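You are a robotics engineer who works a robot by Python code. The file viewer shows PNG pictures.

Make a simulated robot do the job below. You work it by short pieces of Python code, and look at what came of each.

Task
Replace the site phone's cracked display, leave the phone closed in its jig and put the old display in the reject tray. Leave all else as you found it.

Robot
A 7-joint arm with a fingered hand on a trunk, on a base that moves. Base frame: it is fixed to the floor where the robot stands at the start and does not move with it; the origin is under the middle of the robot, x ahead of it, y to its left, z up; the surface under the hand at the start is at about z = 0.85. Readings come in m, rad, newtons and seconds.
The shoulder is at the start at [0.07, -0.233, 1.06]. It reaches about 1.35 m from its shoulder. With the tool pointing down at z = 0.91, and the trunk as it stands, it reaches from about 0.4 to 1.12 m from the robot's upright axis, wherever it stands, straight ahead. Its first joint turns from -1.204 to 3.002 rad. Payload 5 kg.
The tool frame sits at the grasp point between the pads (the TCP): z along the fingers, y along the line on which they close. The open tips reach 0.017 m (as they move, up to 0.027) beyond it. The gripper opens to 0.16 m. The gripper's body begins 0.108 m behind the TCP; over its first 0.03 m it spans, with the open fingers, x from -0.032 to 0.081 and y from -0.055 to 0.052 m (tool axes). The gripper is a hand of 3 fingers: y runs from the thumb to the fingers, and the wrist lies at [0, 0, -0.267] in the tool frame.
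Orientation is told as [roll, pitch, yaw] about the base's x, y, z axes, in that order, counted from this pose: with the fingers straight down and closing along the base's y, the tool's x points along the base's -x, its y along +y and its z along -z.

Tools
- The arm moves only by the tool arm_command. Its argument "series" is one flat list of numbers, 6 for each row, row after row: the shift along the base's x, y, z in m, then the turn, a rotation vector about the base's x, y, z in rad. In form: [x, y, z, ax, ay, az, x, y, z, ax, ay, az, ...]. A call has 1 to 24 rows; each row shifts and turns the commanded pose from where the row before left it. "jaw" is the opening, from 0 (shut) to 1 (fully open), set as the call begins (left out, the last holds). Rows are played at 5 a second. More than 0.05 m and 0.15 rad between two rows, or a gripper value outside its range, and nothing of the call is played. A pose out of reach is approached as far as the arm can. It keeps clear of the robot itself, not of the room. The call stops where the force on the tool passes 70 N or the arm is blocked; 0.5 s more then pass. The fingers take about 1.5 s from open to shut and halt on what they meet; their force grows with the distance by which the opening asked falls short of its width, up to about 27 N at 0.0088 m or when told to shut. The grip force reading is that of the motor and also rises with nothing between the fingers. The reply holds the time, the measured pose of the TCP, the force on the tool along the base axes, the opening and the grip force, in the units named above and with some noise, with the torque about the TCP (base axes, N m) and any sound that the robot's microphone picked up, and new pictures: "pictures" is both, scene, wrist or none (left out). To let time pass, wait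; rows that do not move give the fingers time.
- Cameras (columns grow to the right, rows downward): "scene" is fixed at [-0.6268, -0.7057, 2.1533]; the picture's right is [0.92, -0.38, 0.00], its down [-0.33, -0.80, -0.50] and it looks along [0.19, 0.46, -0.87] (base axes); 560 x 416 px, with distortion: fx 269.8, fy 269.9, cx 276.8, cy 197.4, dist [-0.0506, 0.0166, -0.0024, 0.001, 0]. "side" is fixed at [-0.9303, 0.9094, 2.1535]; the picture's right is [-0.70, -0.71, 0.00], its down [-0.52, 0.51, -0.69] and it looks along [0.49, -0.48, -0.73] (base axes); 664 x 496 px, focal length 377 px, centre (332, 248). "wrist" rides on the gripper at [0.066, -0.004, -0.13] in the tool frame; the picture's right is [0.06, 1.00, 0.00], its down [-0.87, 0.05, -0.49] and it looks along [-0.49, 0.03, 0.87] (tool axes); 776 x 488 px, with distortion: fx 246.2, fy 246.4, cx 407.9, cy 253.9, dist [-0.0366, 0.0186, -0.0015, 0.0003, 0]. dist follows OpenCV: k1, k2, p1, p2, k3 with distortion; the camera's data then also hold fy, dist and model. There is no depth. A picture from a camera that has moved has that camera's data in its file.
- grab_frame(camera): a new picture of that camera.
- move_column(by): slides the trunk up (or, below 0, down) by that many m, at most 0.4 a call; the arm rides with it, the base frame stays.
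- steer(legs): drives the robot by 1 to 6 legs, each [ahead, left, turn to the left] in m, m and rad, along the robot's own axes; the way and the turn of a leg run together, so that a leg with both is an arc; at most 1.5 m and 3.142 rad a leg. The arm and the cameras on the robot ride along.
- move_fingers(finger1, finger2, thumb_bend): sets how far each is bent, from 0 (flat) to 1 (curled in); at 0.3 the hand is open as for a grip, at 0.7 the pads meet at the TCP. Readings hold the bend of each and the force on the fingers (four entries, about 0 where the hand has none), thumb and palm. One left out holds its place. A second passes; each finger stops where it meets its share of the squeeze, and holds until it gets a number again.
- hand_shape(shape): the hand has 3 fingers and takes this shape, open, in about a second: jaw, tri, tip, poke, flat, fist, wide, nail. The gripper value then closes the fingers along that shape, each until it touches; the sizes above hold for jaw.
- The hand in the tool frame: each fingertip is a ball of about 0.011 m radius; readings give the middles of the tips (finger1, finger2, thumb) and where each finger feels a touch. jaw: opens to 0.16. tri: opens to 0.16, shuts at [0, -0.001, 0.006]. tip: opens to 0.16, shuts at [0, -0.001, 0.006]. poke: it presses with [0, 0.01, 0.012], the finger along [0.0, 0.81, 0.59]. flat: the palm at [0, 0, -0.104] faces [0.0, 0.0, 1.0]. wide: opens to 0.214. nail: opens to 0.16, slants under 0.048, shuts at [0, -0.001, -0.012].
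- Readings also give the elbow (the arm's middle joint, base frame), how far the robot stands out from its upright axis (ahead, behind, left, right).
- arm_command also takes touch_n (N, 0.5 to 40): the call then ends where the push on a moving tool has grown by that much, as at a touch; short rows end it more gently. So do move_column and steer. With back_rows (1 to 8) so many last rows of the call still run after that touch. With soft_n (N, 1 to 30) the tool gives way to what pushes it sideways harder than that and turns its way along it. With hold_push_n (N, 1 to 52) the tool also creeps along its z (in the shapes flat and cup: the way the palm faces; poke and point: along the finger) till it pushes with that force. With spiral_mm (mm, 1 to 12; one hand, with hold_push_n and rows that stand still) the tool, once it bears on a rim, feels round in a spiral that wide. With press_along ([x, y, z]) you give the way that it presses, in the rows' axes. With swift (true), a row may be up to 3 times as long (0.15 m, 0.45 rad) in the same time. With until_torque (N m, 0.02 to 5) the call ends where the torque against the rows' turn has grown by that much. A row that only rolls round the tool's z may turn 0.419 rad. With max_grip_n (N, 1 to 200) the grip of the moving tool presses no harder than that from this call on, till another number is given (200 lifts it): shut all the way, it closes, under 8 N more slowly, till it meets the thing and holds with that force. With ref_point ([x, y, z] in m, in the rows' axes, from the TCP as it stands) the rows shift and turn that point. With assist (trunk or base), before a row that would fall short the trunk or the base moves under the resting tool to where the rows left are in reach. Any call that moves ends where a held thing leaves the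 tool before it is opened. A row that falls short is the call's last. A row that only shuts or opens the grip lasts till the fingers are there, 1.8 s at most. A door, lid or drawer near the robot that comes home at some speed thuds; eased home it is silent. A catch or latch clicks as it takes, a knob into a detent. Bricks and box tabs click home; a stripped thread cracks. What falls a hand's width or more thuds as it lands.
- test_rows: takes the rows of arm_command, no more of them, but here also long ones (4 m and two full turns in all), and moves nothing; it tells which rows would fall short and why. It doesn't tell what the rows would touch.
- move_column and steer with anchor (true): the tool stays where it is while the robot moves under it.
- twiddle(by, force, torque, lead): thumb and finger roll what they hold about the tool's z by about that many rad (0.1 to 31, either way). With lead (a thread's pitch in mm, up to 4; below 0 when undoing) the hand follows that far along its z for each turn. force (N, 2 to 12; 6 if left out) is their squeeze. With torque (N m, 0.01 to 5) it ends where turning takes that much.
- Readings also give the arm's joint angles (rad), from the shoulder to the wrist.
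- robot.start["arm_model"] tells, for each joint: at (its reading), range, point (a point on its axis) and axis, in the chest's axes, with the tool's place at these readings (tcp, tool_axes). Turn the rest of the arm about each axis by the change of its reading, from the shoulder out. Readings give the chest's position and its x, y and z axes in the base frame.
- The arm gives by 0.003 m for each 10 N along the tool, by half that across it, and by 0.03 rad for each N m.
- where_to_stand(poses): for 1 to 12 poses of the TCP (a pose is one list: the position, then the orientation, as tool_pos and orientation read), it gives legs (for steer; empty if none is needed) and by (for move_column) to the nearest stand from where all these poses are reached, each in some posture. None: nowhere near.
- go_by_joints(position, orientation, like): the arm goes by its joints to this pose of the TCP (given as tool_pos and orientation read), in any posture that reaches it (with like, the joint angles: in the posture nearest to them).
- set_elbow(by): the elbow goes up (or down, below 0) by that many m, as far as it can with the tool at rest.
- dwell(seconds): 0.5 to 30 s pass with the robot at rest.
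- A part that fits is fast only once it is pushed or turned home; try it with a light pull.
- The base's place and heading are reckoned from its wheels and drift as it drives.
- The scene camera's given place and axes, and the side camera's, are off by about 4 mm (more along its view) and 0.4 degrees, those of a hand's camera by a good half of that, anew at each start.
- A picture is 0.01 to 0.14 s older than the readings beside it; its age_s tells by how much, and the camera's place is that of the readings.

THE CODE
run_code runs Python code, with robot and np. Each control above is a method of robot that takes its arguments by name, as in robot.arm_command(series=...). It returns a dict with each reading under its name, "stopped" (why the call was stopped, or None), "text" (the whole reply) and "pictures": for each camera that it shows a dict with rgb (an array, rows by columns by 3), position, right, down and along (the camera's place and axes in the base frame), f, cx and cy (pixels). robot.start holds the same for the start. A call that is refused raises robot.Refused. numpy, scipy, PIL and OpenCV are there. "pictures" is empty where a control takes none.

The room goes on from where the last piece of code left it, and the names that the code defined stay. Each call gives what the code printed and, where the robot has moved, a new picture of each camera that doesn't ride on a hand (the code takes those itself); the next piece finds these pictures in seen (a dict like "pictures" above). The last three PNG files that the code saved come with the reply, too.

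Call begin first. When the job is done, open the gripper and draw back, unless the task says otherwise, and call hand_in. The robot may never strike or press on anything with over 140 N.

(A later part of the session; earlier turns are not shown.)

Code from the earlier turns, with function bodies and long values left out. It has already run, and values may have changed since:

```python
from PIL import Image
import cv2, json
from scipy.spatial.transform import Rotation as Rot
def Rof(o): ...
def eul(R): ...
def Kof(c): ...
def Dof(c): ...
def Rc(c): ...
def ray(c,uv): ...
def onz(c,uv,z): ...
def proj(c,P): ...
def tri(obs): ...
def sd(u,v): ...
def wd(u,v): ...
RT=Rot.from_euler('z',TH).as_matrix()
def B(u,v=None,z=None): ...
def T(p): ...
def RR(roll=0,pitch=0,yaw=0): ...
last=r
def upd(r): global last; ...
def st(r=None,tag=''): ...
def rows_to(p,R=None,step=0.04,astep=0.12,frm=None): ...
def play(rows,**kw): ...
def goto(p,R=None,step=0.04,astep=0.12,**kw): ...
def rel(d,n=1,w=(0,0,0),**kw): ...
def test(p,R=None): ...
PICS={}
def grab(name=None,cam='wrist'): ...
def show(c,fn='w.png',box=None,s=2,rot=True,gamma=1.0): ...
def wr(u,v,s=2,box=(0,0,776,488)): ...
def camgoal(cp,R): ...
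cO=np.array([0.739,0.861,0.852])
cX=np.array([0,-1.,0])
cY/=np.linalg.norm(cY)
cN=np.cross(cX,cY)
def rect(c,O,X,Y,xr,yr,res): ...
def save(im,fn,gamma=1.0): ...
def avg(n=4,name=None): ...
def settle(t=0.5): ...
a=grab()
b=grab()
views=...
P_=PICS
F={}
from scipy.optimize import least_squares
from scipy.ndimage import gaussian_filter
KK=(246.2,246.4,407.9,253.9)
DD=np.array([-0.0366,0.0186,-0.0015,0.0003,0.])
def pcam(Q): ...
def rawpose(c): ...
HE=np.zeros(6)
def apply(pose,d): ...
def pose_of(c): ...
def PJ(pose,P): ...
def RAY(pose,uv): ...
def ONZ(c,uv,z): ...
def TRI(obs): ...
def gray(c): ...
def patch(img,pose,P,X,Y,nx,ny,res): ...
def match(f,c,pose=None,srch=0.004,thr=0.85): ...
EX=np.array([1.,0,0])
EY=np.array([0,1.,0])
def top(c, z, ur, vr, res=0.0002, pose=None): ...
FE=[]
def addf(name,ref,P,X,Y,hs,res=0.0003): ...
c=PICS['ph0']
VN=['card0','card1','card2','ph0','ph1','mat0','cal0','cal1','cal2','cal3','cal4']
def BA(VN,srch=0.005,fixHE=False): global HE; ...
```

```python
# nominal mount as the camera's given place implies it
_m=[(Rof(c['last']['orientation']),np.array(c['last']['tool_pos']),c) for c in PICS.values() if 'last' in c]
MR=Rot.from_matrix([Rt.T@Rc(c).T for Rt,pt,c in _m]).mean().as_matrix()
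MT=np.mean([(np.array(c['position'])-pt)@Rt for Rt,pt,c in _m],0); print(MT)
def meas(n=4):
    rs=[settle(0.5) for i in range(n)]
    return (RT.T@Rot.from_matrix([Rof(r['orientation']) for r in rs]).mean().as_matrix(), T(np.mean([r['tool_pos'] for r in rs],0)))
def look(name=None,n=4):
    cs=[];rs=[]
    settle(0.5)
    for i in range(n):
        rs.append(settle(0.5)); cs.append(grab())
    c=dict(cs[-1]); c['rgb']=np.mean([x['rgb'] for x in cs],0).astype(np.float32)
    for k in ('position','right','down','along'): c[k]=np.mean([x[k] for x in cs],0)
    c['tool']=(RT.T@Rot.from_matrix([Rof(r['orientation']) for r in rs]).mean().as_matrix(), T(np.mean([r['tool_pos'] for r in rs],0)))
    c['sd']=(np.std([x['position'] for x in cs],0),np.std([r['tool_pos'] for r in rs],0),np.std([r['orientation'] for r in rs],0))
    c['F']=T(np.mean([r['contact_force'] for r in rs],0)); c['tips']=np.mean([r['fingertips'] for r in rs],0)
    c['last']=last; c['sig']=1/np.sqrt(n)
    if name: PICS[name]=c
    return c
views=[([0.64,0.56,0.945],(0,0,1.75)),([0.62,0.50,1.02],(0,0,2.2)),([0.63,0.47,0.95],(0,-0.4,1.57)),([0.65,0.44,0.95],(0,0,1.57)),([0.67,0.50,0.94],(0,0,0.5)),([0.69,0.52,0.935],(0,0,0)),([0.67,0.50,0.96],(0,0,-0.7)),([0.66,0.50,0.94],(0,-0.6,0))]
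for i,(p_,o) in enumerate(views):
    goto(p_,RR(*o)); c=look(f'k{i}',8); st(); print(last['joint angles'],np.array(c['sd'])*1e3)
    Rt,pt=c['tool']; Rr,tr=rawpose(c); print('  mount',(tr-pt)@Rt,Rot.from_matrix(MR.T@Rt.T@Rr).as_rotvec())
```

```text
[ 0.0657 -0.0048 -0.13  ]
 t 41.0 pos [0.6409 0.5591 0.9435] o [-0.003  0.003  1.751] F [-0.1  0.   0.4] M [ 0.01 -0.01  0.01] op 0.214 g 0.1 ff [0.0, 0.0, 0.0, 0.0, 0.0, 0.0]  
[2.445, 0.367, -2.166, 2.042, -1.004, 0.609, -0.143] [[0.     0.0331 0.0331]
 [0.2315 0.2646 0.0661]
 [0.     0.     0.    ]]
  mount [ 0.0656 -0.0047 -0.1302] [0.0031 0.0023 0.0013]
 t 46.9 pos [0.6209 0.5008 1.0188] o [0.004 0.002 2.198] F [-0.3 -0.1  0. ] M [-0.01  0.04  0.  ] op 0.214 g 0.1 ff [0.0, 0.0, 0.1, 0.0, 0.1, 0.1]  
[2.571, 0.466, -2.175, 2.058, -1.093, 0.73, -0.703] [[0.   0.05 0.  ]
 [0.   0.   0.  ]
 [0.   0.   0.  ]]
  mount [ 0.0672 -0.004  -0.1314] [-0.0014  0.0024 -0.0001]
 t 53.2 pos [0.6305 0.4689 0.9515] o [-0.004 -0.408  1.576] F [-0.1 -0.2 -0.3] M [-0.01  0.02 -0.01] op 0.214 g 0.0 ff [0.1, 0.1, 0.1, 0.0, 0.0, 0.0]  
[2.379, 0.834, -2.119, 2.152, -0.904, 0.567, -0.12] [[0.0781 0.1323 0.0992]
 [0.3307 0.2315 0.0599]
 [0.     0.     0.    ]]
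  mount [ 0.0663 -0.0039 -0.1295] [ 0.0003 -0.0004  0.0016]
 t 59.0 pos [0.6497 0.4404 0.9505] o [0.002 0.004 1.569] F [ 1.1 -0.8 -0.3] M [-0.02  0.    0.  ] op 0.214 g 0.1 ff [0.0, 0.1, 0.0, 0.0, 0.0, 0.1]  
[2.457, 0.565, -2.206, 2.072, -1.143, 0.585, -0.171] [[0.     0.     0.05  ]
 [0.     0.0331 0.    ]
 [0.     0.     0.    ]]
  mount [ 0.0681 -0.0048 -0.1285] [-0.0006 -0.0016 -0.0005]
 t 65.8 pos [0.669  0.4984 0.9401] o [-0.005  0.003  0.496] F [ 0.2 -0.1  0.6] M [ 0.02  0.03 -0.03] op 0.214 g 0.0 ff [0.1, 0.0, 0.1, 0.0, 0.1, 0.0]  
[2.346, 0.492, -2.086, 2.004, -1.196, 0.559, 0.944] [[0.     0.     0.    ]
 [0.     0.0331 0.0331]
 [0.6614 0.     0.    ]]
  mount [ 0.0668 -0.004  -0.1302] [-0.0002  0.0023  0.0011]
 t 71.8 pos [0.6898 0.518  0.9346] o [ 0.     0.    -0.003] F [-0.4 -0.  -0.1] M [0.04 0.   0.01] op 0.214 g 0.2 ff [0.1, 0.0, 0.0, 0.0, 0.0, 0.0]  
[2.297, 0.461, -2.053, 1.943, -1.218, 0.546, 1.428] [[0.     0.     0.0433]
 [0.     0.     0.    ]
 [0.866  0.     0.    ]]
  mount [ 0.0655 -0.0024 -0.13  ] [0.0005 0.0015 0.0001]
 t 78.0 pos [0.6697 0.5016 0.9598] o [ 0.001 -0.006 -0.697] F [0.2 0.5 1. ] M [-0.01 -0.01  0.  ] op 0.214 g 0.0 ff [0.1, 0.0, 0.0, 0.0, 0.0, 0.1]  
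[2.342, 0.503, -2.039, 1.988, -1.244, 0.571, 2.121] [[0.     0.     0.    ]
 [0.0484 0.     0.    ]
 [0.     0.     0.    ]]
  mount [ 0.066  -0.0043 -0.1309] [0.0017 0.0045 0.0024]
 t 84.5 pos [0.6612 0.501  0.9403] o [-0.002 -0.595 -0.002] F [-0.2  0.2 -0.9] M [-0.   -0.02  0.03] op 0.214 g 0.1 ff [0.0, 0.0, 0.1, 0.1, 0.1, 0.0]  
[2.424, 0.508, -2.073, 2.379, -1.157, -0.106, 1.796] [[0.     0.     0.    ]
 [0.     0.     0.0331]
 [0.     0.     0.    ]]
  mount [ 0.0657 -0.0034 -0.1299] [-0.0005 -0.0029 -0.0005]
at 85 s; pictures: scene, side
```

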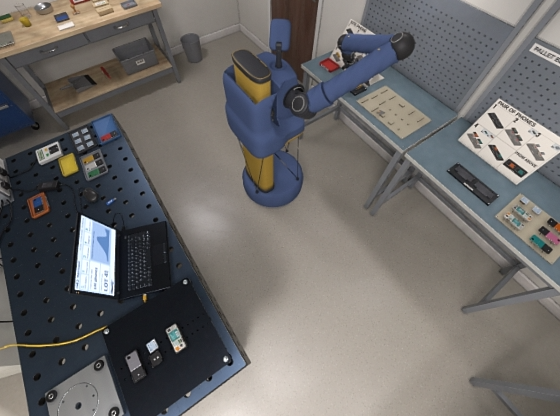

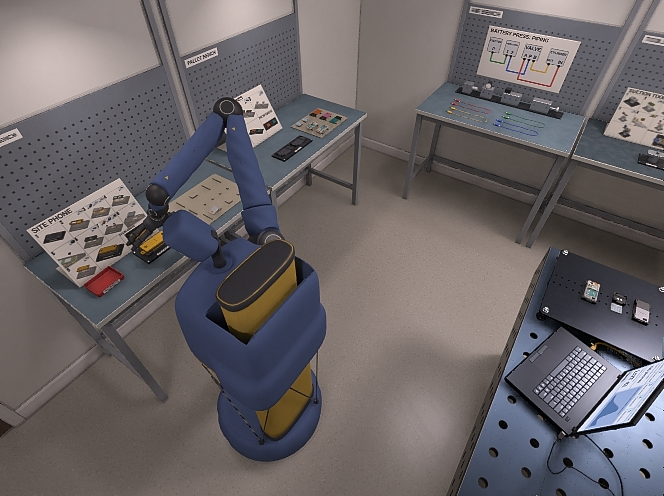

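```python
_m=[(Rof(c['last']['orientation']),np.array(c['last']['tool_pos']),c) for c in PICS.values() if 'last' in c]
MR=Rot.from_matrix([Rt.T@Rc(c).T for Rt,pt,c in _m]).mean().as_matrix()
MT=np.mean([(np.array(c['position'])-pt)@Rt for Rt,pt,c in _m],0); print(MT)
def rawpose(c):
    R1,t1=RT.T@Rc(c).T, T(c['position'])
    if 'last' not in c: return R1,t1
    Rt=RT.T@Rof(c['last']['orientation']); R2=Rt@MR; t2=T(c['last']['tool_pos'])+Rt@MT
    return Rot.from_matrix([R1,R2]).mean().as_matrix(),(t1+t2)/2
def look(name=None,n=3):
    settle(0.5); c=avg(n,name); c['sig']=0.9
    return c
for i in range(8): PICS[f'k{i}']['sig']=0.9
views=[([0.66,0.40,0.95],(0,0,0.8)),([0.63,0.36,0.93],(0,0,1.57)),([0.72,0.35,0.93],(0,0,1.57)),([0.80,0.33,0.94],(0,0,1.57)),([0.72,0.22,0.93],(0,0,1.57)),([0.63,0.24,0.92],(0,0,1.57)),([0.65,0.19,0.92],(0,0,0.8)),([0.67,0.17,0.915],(0,0,0)),([0.62,0.17,0.90],(0,-0.7,0)),([0.78,0.27,0.96],(0,0,0)),([0.8,0.12,0.96],(0,0,0.8)),([0.8,0.10,0.94],(0,0,1.57))]
goto([0.62,0.42,1.0],RR(0,0,0.5))
for i,(p_,o) in enumerate(views):
    goto(p_,RR(*o)); c=look(f'm{i}'); st(); print(last['joint angles'])
show(PICS['m5'],'a.png');show(PICS['m8'],'b.png',box=(240,100,600,370),s=4)
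```

```text
[ 0.0661 -0.0043 -0.13  ]
 t 88.1 pos [0.6594 0.4004 0.9486] o [-0.008  0.003  0.797] F [ 0.4 -0.4 -0.4] M [ 0.    0.01 -0.01] op 0.214 g 0.1 ff [0.0, 0.0, 0.0, 0.0, 0.0, 0.1]  
[2.447, 0.623, -2.21, 2.054, -1.206, 0.564, 0.515]
 t 90.5 pos [0.6299 0.361  0.93  ] o [0.002 0.001 1.568] F [-0.6  0.8  1.4] M [0.   0.   0.01] op 0.214 g 0.1 ff [0.0, 0.0, 0.0, 0.1, 0.0, 0.1]  
[2.466, 0.714, -2.239, 2.135, -1.215, 0.529, -0.276]
 t 92.0 pos [0.7229 0.3503 0.9291] o [-0.004 -0.005  1.57 ] F [-0.2 -0.8  0.4] M [-0.01 -0.02  0.  ] op 0.214 g 0.1 ff [0.1, 0.1, 0.1, 0.0, 0.0, 0.0]  
[2.396, 0.646, -2.274, 1.913, -1.216, 0.541, -0.431]
 t 93.6 pos [0.7973 0.3274 0.9388] o [0.    0.001 1.571] F [-0.2 -0.8 -0.3] M [ 0.01 -0.01  0.  ] op 0.214 g 0.1 ff [0.0, 0.0, 0.0, 0.1, 0.0, 0.0]  
[2.354, 0.572, -2.323, 1.698, -1.23, 0.593, -0.588]
 t 96.0 pos [0.7205 0.2192 0.9336] o [0.    0.001 1.571] F [-0.1  0.7 -0.2] M [-0.02 -0.03 -0.02] op 0.214 g 0.1 ff [0.1, 0.0, 0.0, 0.0, 0.0, 0.1]  
[2.477, 0.777, -2.414, 1.862, -1.279, 0.532, -0.672]
 t 97.7 pos [0.6314 0.2385 0.9191] o [0.002 0.001 1.57 ] F [0.1 0.3 0.3] M [-0.02  0.    0.01] op 0.214 g 0.1 ff [0.0, 0.0, 0.0, 0.0, 0.0, 0.0]  
[2.55, 0.869, -2.393, 2.098, -1.288, 0.49, -0.522]
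 t 100.6 pos [0.6492 0.1926 0.9195] o [ 0.001 -0.005  0.8  ] F [ 0.2 -0.7 -0.3] M [ 0.03 -0.03  0.03] op 0.214 g 0.1 ff [0.1, 0.1, 0.0, 0.0, 0.1, 0.0]  
[2.534, 0.929, -2.391, 2.026, -1.353, 0.468, 0.124]
 t 102.9 pos [0.67   0.1695 0.9168] o [-0.002  0.009  0.001] F [0.  0.5 0.1] M [-0.03  0.01 -0.01] op 0.214 g 0.0 ff [0.0, 0.0, 0.0, 0.0, 0.0, 0.1]  
[2.484, 0.935, -2.363, 1.948, -1.398, 0.456, 0.843]
 t 105.1 pos [0.6192 0.1685 0.9   ] o [ 0.006 -0.706 -0.006] F [ 0.6  0.1 -0.4] M [ 0.03 -0.02  0.03] op 0.214 g 0.1 ff [0.0, 0.0, 0.0, 0.1, 0.1, 0.1]  
[2.527, 1.428, -2.203, 2.478, -1.3, -0.283, 1.005]
 t 107.2 pos [0.7812 0.2729 0.9595] o [0.    0.    0.002] F [0.1 0.3 0.7] M [0. 0. 0.] op 0.214 g 0.1 ff [0.0, 0.1, 0.1, 0.0, 0.0, 0.1]  
[2.29, 0.716, -2.136, 1.688, -1.459, 0.504, 0.848]
 t 109.6 pos [0.7995 0.1172 0.9604] o [0.003 0.001 0.799] F [-0.6  0.1 -0.5] M [-0.01 -0.01 -0.01] op 0.214 g 0.1 ff [0.0, 0.0, 0.0, 0.0, 0.1, 0.1]  
[2.436, 0.742, -2.484, 1.545, -1.347, 0.597, -0.213]
 t 111.9 pos [0.8012 0.1015 0.9393] o [ 0.001 -0.001  1.569] F [-0.4  0.3  0.3] M [0.03 0.04 0.02] op 0.214 g 0.1 ff [0.0, 0.1, 0.1, 0.1, 0.0, 0.1]  
[2.445, 0.738, -2.56, 1.552, -1.271, 0.604, -0.976]
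at 112 s; pictures: scene, side, a.png, b.png
```

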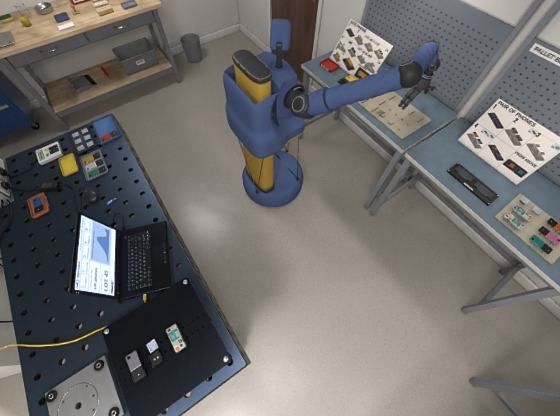

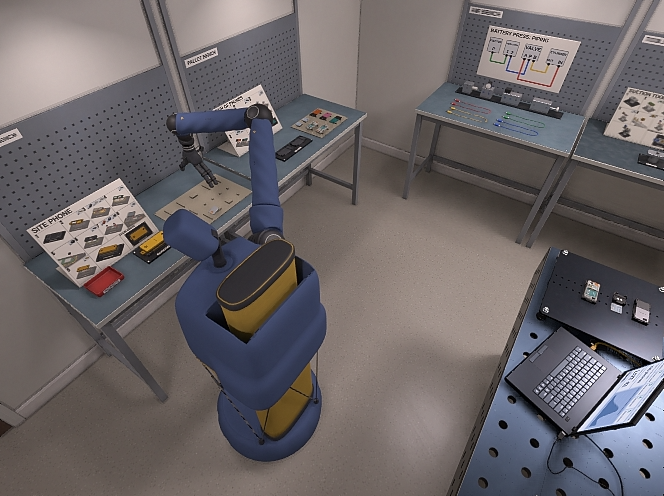

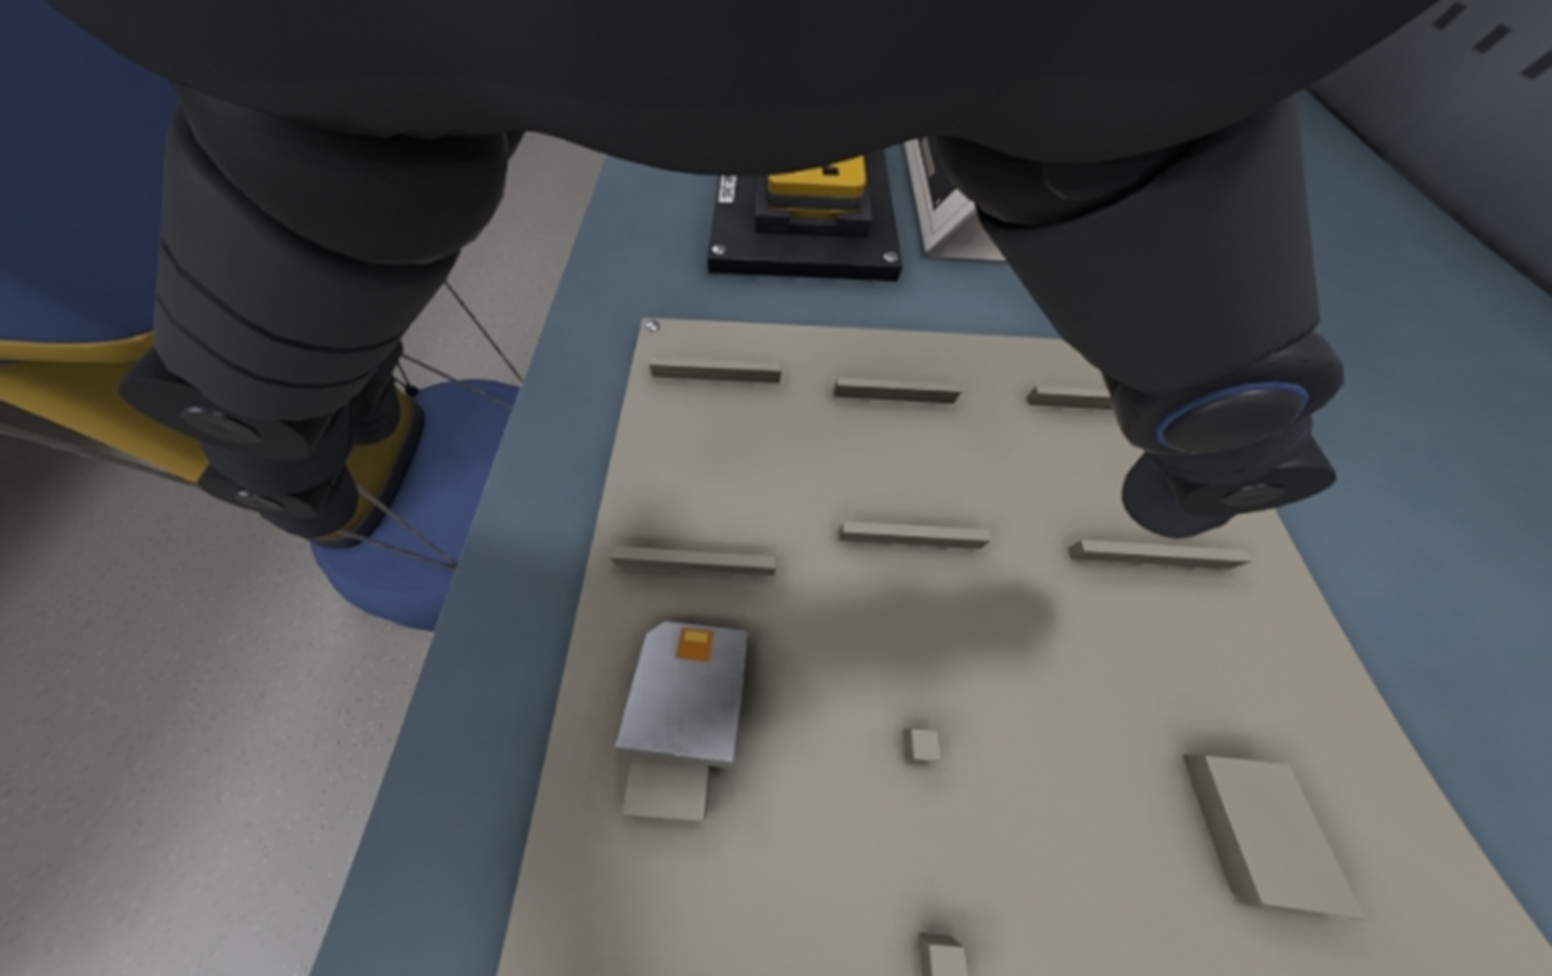

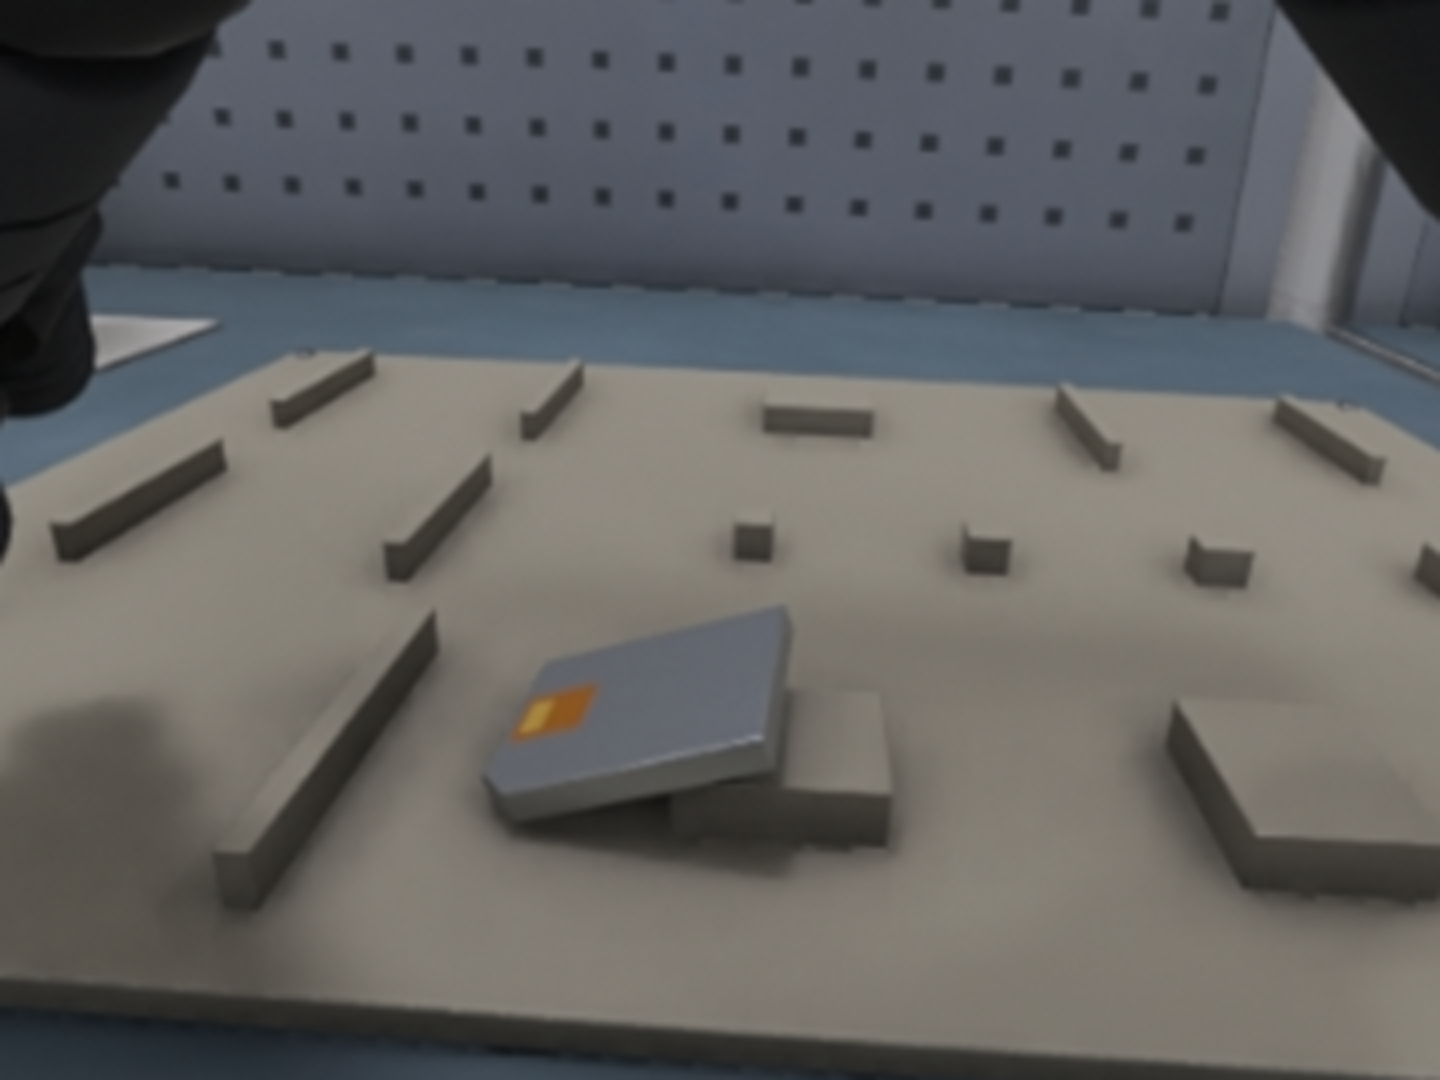

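```python
VN2=VN+[f'k{i}' for i in range(8)]+['m0','m1','m2','m3','m9']
BA(VN2,0.004)
for f in FE:
    if f['name']!='card': print(f['name'],f['P'],f['cnt'])
def grid(im,ur,vr,res,step=0.01,gamma=1.0,lab=1):
    im=(255*(np.clip(im,0,255)/255)**gamma).astype(np.uint8).copy()
    for u in np.arange(np.ceil(ur[0]/step)*step,ur[1],step):
        y=int(round((ur[1]-u)/res)); cv2.line(im,(0,y),(12,y),(255,0,255),1); cv2.putText(im,'%.3f'%u,(14,y+4),0,0.4,(255,0,255),1)
        for v in np.arange(np.ceil(vr[0]/step)*step,vr[1],step):
            x=int(round((vr[1]-v)/res)); cv2.circle(im,(x,y),1,(255,0,255),-1)
    for v in np.arange(np.ceil(vr[0]/step)*step,vr[1],step):
        x=int(round((vr[1]-v)/res)); cv2.line(im,(x,0),(x,10),(255,0,255),1); cv2.putText(im,'%.3f'%v,(x-18,22),0,0.4,(255,0,255),1)
    return im
def topv(c,z,ur,vr,res,fn,step=0.01,gamma=1.0):
    Image.fromarray(grid(top(c,z,ur,vr,res),ur,vr,res,step,gamma)).save(fn)
topv(PICS['k5'],0.892,(0.60,0.72),(0.42,0.61),0.000125,'a.png')
topv(PICS['mat0'],0.860,(0.57,0.88),(0.05,0.38),0.0003,'b.png',0.02)
topv(PICS['mat1'],0.860,(0.57,0.88),(-0.08,0.25),0.0003,'c.png',0.02)
```

```text
card0 86 med 0.08 [ 0.09 -0.26 -0.35 -0.86  0.64 -1.03]
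card1 62 med 0.05 [ 0.03  0.34  0.65  0.48 -2.03 -2.1 ]
card2 62 med 0.1 [ 0.42  0.03 -1.41 -0.92  1.54  0.77]
ph0 39 med 0.09 [ 0.24  0.63 -0.59  0.77  0.98 -1.01]
ph1 56 med 0.09 [-0.18 -0.25  0.08  0.29 -1.03  0.04]
mat0 10 med 0.04 [ 0.12  0.73 -0.62  0.16  1.64  2.  ]
cal0 39 med 0.07 [-0.18 -0.04 -0.62  0.86 -0.95  1.25]
cal1 41 med 0.06 [0.57 0.1  0.36 0.04 0.16 1.07]
cal2 41 med 0.07 [-0.2   0.01  0.47 -0.14 -0.04 -0.99]
cal3 37 med 0.08 [-0.42 -0.07 -0.52  0.53 -0.21 -0.89]
cal4 34 med 0.09 [ 0.41 -0.42 -0.24 -0.65 -0.11 -1.  ]
k0 27 med 0.09 [-0.03  0.34 -0.    0.21 -0.34  0.1 ]
k1 43 med 0.06 [ 0.03 -0.05 -0.16 -1.1  -0.37 -1.15]
k2 46 med 0.07 [ 0.14  0.09  0.07 -0.69  0.98 -0.12]
k3 23 med 0.09 [ 0.36  0.05  0.01 -0.7   0.85  0.14]
k4 33 med 0.05 [-0.3   0.18 -0.    0.52 -0.24 -0.36]
k5 36 med 0.08 [ 0.27  0.04  0.1   0.55 -0.14 -0.4 ]
k6 34 med 0.07 [-0.35 -0.08  1.07  0.8   0.68  0.27]
k7 50 med 0.07 [-0.01 -0.44  0.3  -0.88  0.19  0.78]
m0 26 med 0.06 [ 0.02  0.44 -0.59 -0.78 -0.08  0.12]
m1 14 med 0.09 [-0.25  0.2   0.06  0.23  0.69 -0.6 ]
m2 19 med 0.12 [0.2  0.05 0.11 0.69 0.35 0.39]
m3 5 med 0.16 [-0.31 -0.15 -0.07  0.9  -0.34  1.47]
m9 12 med 0.06 [ 0.17 -0.2  -0.37 -0.55 -0.46 -0.23]
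HE [ 1.0713  2.3052 -3.5151 -0.9501  3.4465 -1.9983] +- [0.1711 0.3268 0.4616 0.4871 0.6873 0.8369]
lab [0.6075 0.5523 0.8626] 18
lab [0.6068 0.5298 0.8625] 18
lab [0.6073 0.5053 0.8625] 18
lab [0.6072 0.481  0.8626] 20
sFL [0.7094 0.6036 0.8631] 18
sFR [0.7094 0.4272 0.8624] 15
sNL [0.6072 0.6045 0.8623] 16
sNR [0.6067 0.4279 0.8618] 10
cov [0.6696 0.4652 0.8916] 17
cov [0.6623 0.5626 0.8919] 10
cov [0.6549 0.5102 0.8919] 19
cov [0.6694 0.5104 0.892 ] 20
at 112 s; pictures: a.png, b.png, c.png
```

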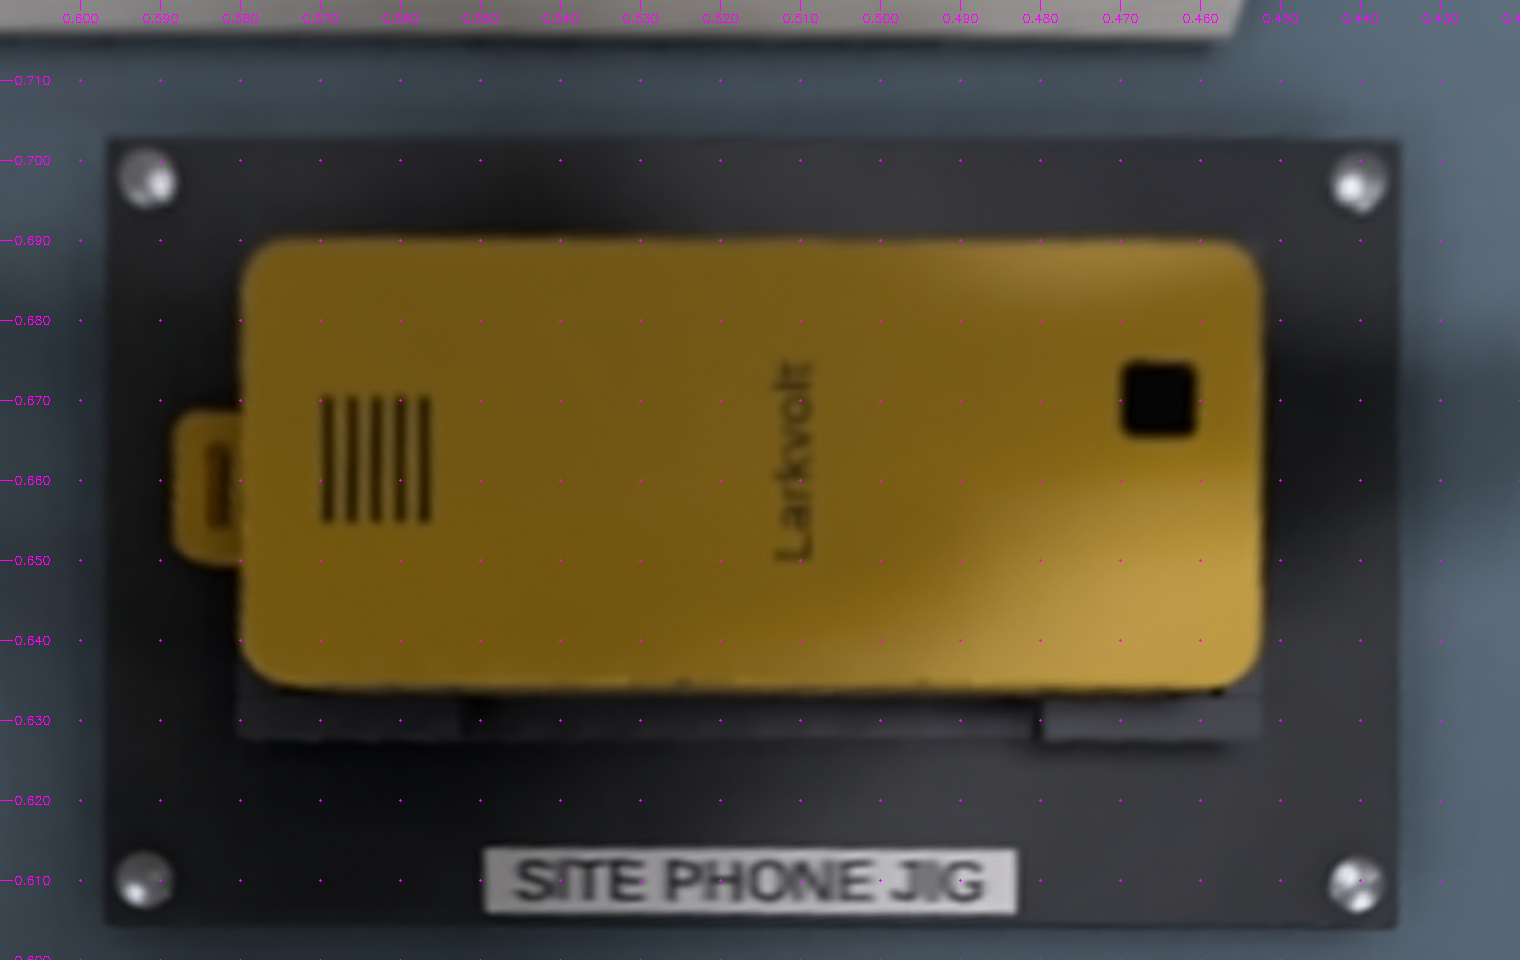

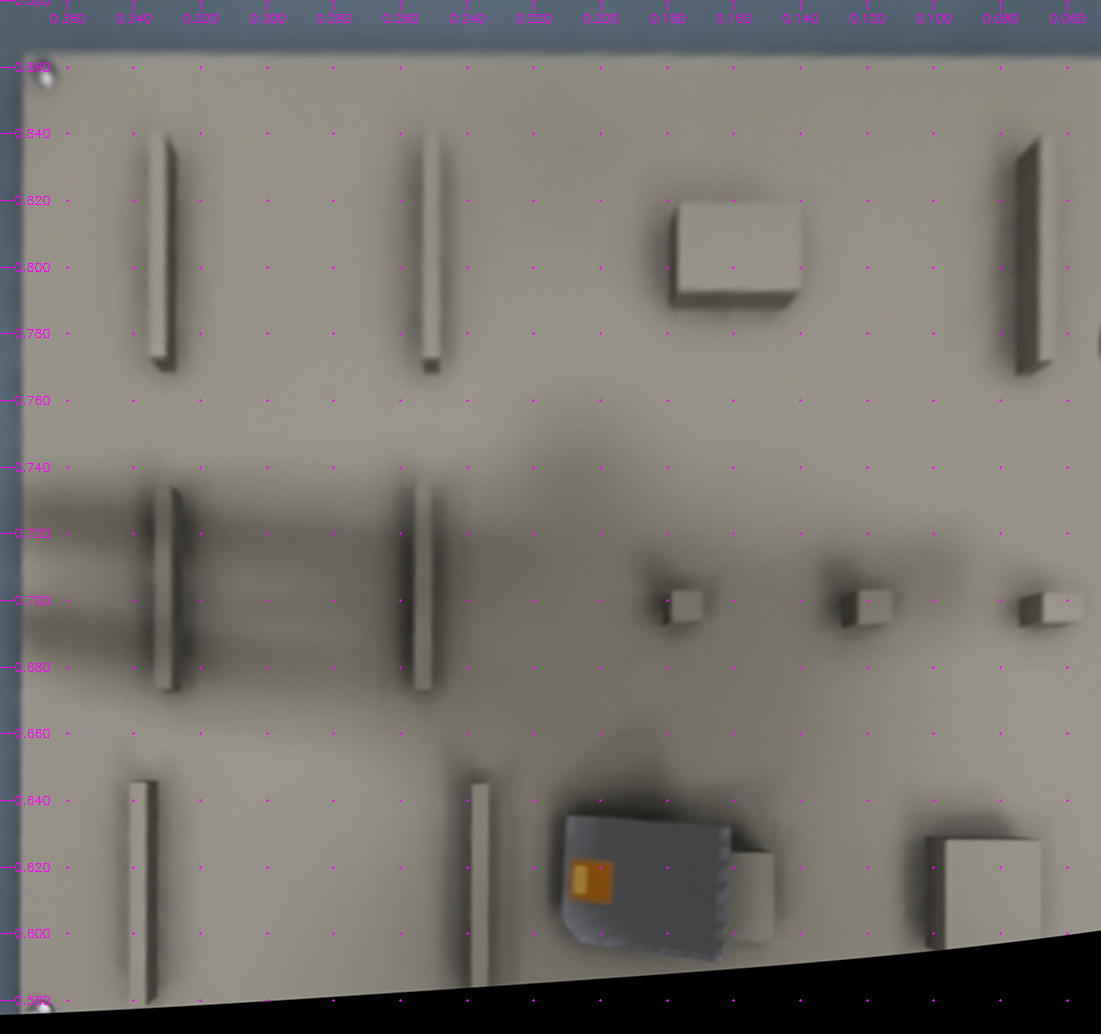

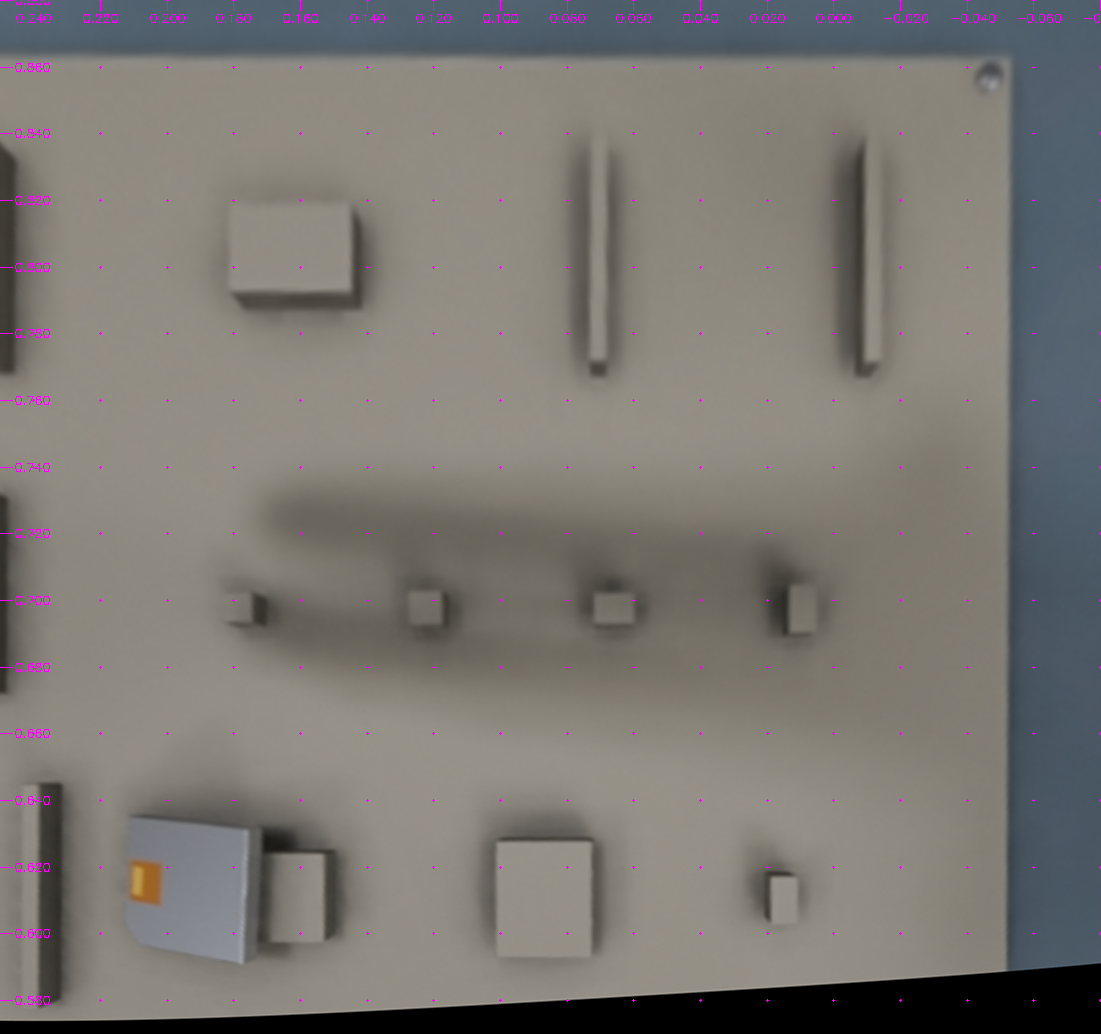

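```python
def front(c,u,vr,zr,res,pose=None):
    zs=np.arange(zr[1],zr[0],-res); vs=np.arange(vr[1],vr[0],-res)
    gv,gz=np.meshgrid(vs,zs); W=np.stack([np.full_like(gz,u),gv,gz],-1)
    uv=PJ(pose or pose_of(c),W).astype(np.float32)
    return cv2.remap(np.asarray(c['rgb'],np.float32),uv[...,0],uv[...,1],cv2.INTER_CUBIC)
def endv(c,v,ur,zr,res,pose=None):
    zs=np.arange(zr[1],zr[0],-res); us=np.arange(ur[1],ur[0],-res)
    gu,gz=np.meshgrid(us,zs); W=np.stack([gu,np.full_like(gz,v),gz],-1)
    uv=PJ(pose or pose_of(c),W).astype(np.float32)
    return cv2.remap(np.asarray(c['rgb'],np.float32),uv[...,0],uv[...,1],cv2.INTER_CUBIC)
zr=(0.855,0.90);vr=(0.435,0.60)
a=grid(front(PICS['ph1'],0.6343,vr,zr,0.0001),zr,vr,0.0001,0.005,0.7)
b=grid(np.hstack([endv(PICS['m1'],0.4523,(0.62,0.7025),zr,0.0001),endv(PICS['m2'],0.4523,(0.62,0.7025),zr,0.0001)]),zr,(0.62,0.7025),0.0001,0.005,0.7)
n=min(a.shape[1],b.shape[1])
Image.fromarray(np.vstack([a[:,:n],b[:,:n]])).save('a.png')
```

```text
at 112 s; pictures: a.png
```

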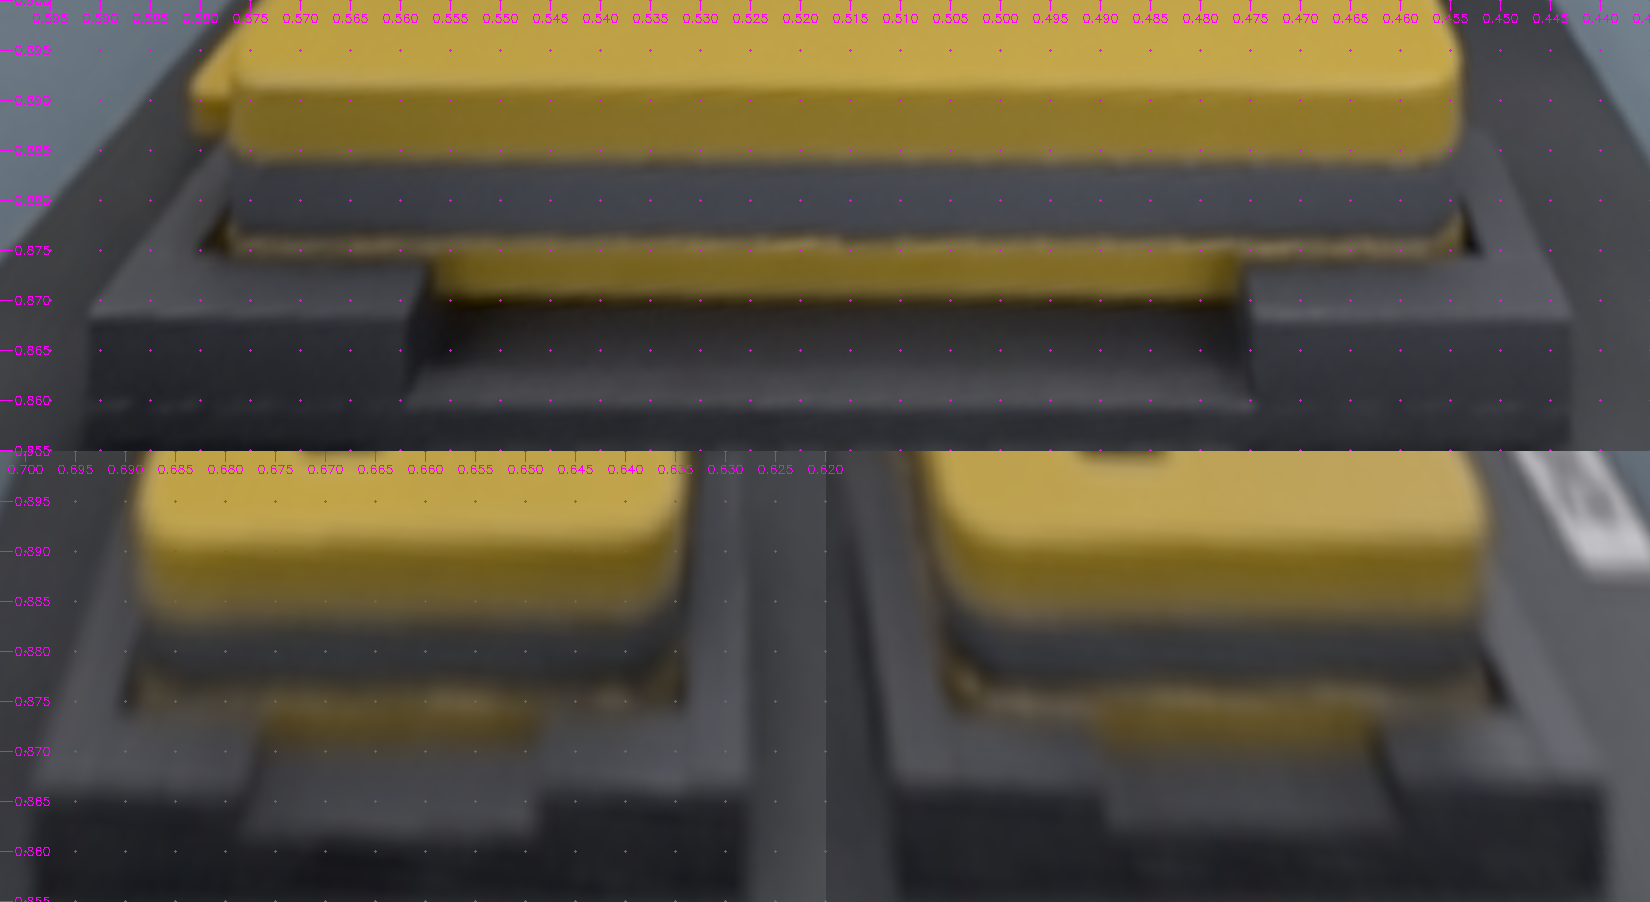

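```python
def clear_card(p_,R):
    R=RT.T@R; pts=[np.array([x,y,z]) for x in(-0.035,0.035) for y in (-0.131,0.129) for z in (-0.167,-0.001)]+[np.array([0.09,0,-0.13]),np.array([0.09,0,-0.2]),np.array([0.05,0,-0.3])]
    return min((np.array(p_)+R@q-cO)@cN for q in pts)
goto([0.70,0.2,1.05],RR(0,0,0.5))
goto([0.66,0.55,1.12],RR(0,-0.9,0)); st()
Rv=RR(0,-1.45,0)
for x,y in [(0.26,0.20),(0.37,0.20),(0.155,0.2),(0.155,0.115),(0.26,0.115),(0.37,0.115)]:
    tgt=cO+x*cX+y*cY
    d=(RT.T@Rv)@np.array([np.sin(0.02),0,np.cos(0.02)])
    cp=tgt-0.175*d
    p_=camgoal(cp,Rv); print(x,y,p_,clear_card(p_,Rv),test(p_,Rv)[:150])
```

```text
t 116.3 pos [0.6601 0.5505 1.1221] o [-0.008 -0.899  0.002] F [ 0.2 -0.5  0. ] M [-0.02 -0.06  0.01] op 0.214 g 0.1 ff [0.0, 0.0, 0.0, 0.0, 0.1, 0.0]  
0.26 0.2 [0.8035 0.605  1.0992] 0.05586769462183582 every row is in reach
fingertips at the last pose, as now bent (base frame): [[0.629, 0.865, 1.084], [0.633, 0.866, 1.114], [0.675, 0.631, 1.1]]
0.37 0.2 [0.8035 0.495  1.0992] 0.05586769462183582 every row is in reach
fingertips at the last pose, as now bent (base frame): [[0.651, 0.757, 1.084], [0.655, 0.758, 1.114], [0.697, 0.524, 1.1]]
0.155 0.2 [0.8035 0.71   1.0992] 0.05586769462183582 every row is in reach
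fingertips at the last pose, as now bent (base frame): [[0.608, 0.968, 1.084], [0.612, 0.969, 1.114], [0.654, 0.734, 1.1]]
0.155 0.115 [0.7607 0.71   1.0258] 0.055867694621836 would fall short: row 2 (row 2: the arm would meet the robot's body; short by 0.007 m and 0.017 rad; another posture of the arm reaches the last pose;
0.26 0.115 [0.7607 0.605  1.0258] 0.055867694621836 every row is in reach
fingertips at the last pose, as now bent (base frame): [[0.587, 0.857, 1.011], [0.591, 0.857, 1.041], [0.633, 0.623, 1.026]]
0.37 0.115 [0.7607 0.495  1.0258] 0.055867694621836 every row is in reach
fingertips at the last pose, as now bent (base frame): [[0.609, 0.749, 1.011], [0.613, 0.749, 1.041], [0.655, 0.515, 1.026]]
at 116 s; pictures: scene, side
```

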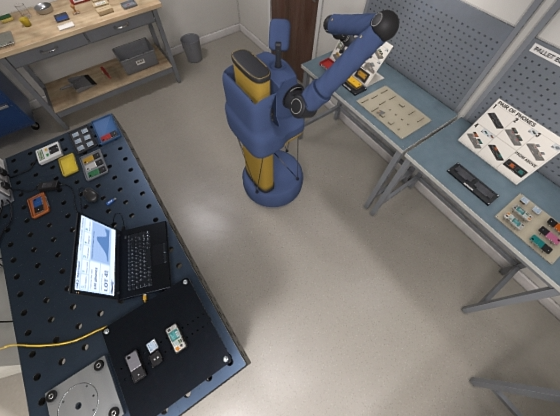

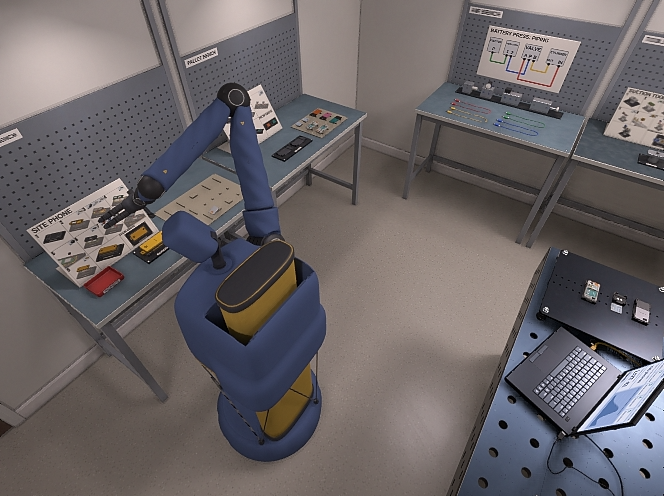

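```python
def locate(c,srch=0.004,names=None,verbose=False,thr=0.85,prior=1.0):
    p0=apply(rawpose(c),HE); pose=p0
    for it,s in enumerate((srch,0.0015)):
        Ps=[];uv=[];nm=[]
        for f in FE:
            if f.get('cnt',9)<3 or f.get('off') or (names and f['name'] not in names): continue
            m=match(f,c,pose,srch=s,thr=thr)
            if m: Ps.append(f['P']);uv.append(m[0]);nm.append(f['name'])
        if len(Ps)==0: c['pose']=p0; c['nloc']=0; return c
        Ps=np.array(Ps);uv=np.array(uv)
        sig=np.array([0.3 if n[0]=='s' else 0.12 for n in nm])[:,None]
        def res(x):
            e=(PJ(apply(p0,x*1e-3),Ps)-uv)/sig
            e=e/(1+(e**2).sum(1,keepdims=True)/4)**0.4
            return np.concatenate([e.ravel(),x/np.array([.5]*3+[1.5]*3)/prior])
        so=least_squares(res,np.zeros(6)); pose=apply(p0,so.x*1e-3)
    e=np.linalg.norm(PJ(pose,Ps)-uv,axis=1)
    c['pose']=pose; c['nloc']=len(Ps); c['cov']=np.linalg.inv(so.jac.T@so.jac)
    if verbose: print('loc n',len(Ps),'med',np.round(np.median(e),2),'d',np.round(so.x,2),'sd',np.round(np.sqrt(np.diag(c['cov'])),2),sorted(set(nm)))
    return c
def rect2(c,xr,yr,res):
    xs=np.arange(xr[0],xr[1],res); ys=np.arange(yr[1],yr[0],-res)
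    gx,gy=np.meshgrid(xs,ys)
    P=cO+gx[...,None]*cX+gy[...,None]*cY
    uv=PJ(pose_of(c),P).astype(np.float32)
    return cv2.remap(c['rgb'].astype(np.float32),uv[...,0],uv[...,1],cv2.INTER_CUBIC)
def sharp(im,s=3,a=1.0): return im+a*(im-cv2.GaussianBlur(im,(0,0),s))
ims=[]
for i,(x,y) in enumerate([(0.37,0.215),(0.265,0.215),(0.16,0.215),(0.17,0.125),(0.265,0.125),(0.37,0.125)]):
    tgt=cO+x*cX+y*cY
    d=(RT.T@Rv)@np.array([np.sin(0.02),0,np.cos(0.02)])
    p_=camgoal(tgt-0.145*d,Rv)
    goto(p_,Rv,step=0.025); c=look(f'cc{i}'); st(); locate(c,verbose=True)
    ims.append(sharp(rect2(c,(x-0.052,x+0.052),(y-0.04,y+0.04),0.00011),5,0.8))
save(np.hstack([ims[2],ims[1]]),'a.png',0.8);save(np.hstack([ims[0],ims[3]]),'b.png',0.8);save(np.hstack([ims[4],ims[5]]),'c.png',0.8)
goto([0.66,0.52,1.08],RR(0,-0.9,0))
```

```text
t 118.8 pos [0.8398 0.4926 1.1068] o [ 0.006 -1.449  0.001] F [ 0.4 -0.1 -0.2] M [-0.01  0.03  0.  ] op 0.214 g 0.0 ff [0.0, 0.1, 0.1, 0.0, 0.0, 0.0]  
loc n 9 med 0.08 d [ 0.51  0.3  -0.41 -0.26 -0.62  0.56] sd [0.12 0.19 0.16 1.35 0.74 0.5 ] ['card']
 t 120.7 pos [0.8405 0.6013 1.1091] o [ 0.016 -1.448 -0.019] F [-0.6 -0.5  1.1] M [-0.01 -0.02  0.01] op 0.214 g 0.1 ff [0.0, 0.0, 0.1, 0.1, 0.0, 0.0]  
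loc n 11 med 0.1 d [ 0.1   0.37  0.33 -1.03  0.05 -0.36] sd [0.11 0.16 0.1  1.28 0.47 0.4 ] ['card']
 t 122.6 pos [0.8403 0.7049 1.107 ] o [-0.015 -1.454  0.02 ] F [0.3 1.  0. ] M [ 0.02 -0.    0.03] op 0.214 g 0.0 ff [0.1, 0.1, 0.1, 0.0, 0.0, 0.0]  
loc n 9 med 0.06 d [ 0.32 -0.2   0.7  -0.4  -0.84  0.25] sd [0.07 0.17 0.09 1.31 0.27 0.27] ['card']
 t 124.4 pos [0.7962 0.6959 1.0302] o [-0.012 -1.451  0.009] F [-0.1  0.9 -0.5] M [-0.02 -0.01 -0.03] op 0.214 g 0.1 ff [0.0, 0.0, 0.0, 0.1, 0.0, 0.1]  
loc n 34 med 0.13 d [ 0.06  0.19  0.38 -0.71  0.05  0.29] sd [0.05 0.1  0.04 0.64 0.18 0.19] ['card']
 t 126.1 pos [0.7952 0.5993 1.0308] o [ 0.005 -1.449 -0.005] F [-0.5  0.1  0.5] M [ 0.03 -0.02  0.02] op 0.214 g 0.0 ff [0.0, 0.0, 0.1, 0.1, 0.0, 0.1]  
loc n 36 med 0.14 d [-0.38  0.42 -0.08 -1.07 -0.03 -0.44] sd [0.06 0.08 0.04 0.52 0.28 0.2 ] ['card']
 t 128.0 pos [0.7942 0.4933 1.0301] o [ 0.007 -1.448 -0.006] F [ 0.3 -0.3  0.1] M [0.06 0.03 0.01] op 0.214 g 0.1 ff [0.0, 0.0, 0.0, 0.1, 0.0, 0.1]  
loc n 28 med 0.12 d [-0.13 -0.33  0.39 -2.24 -1.54 -0.49] sd [0.08 0.09 0.05 0.54 0.37 0.31] ['card']
at 129 s; pictures: scene, side, a.png, b.png, c.png
```

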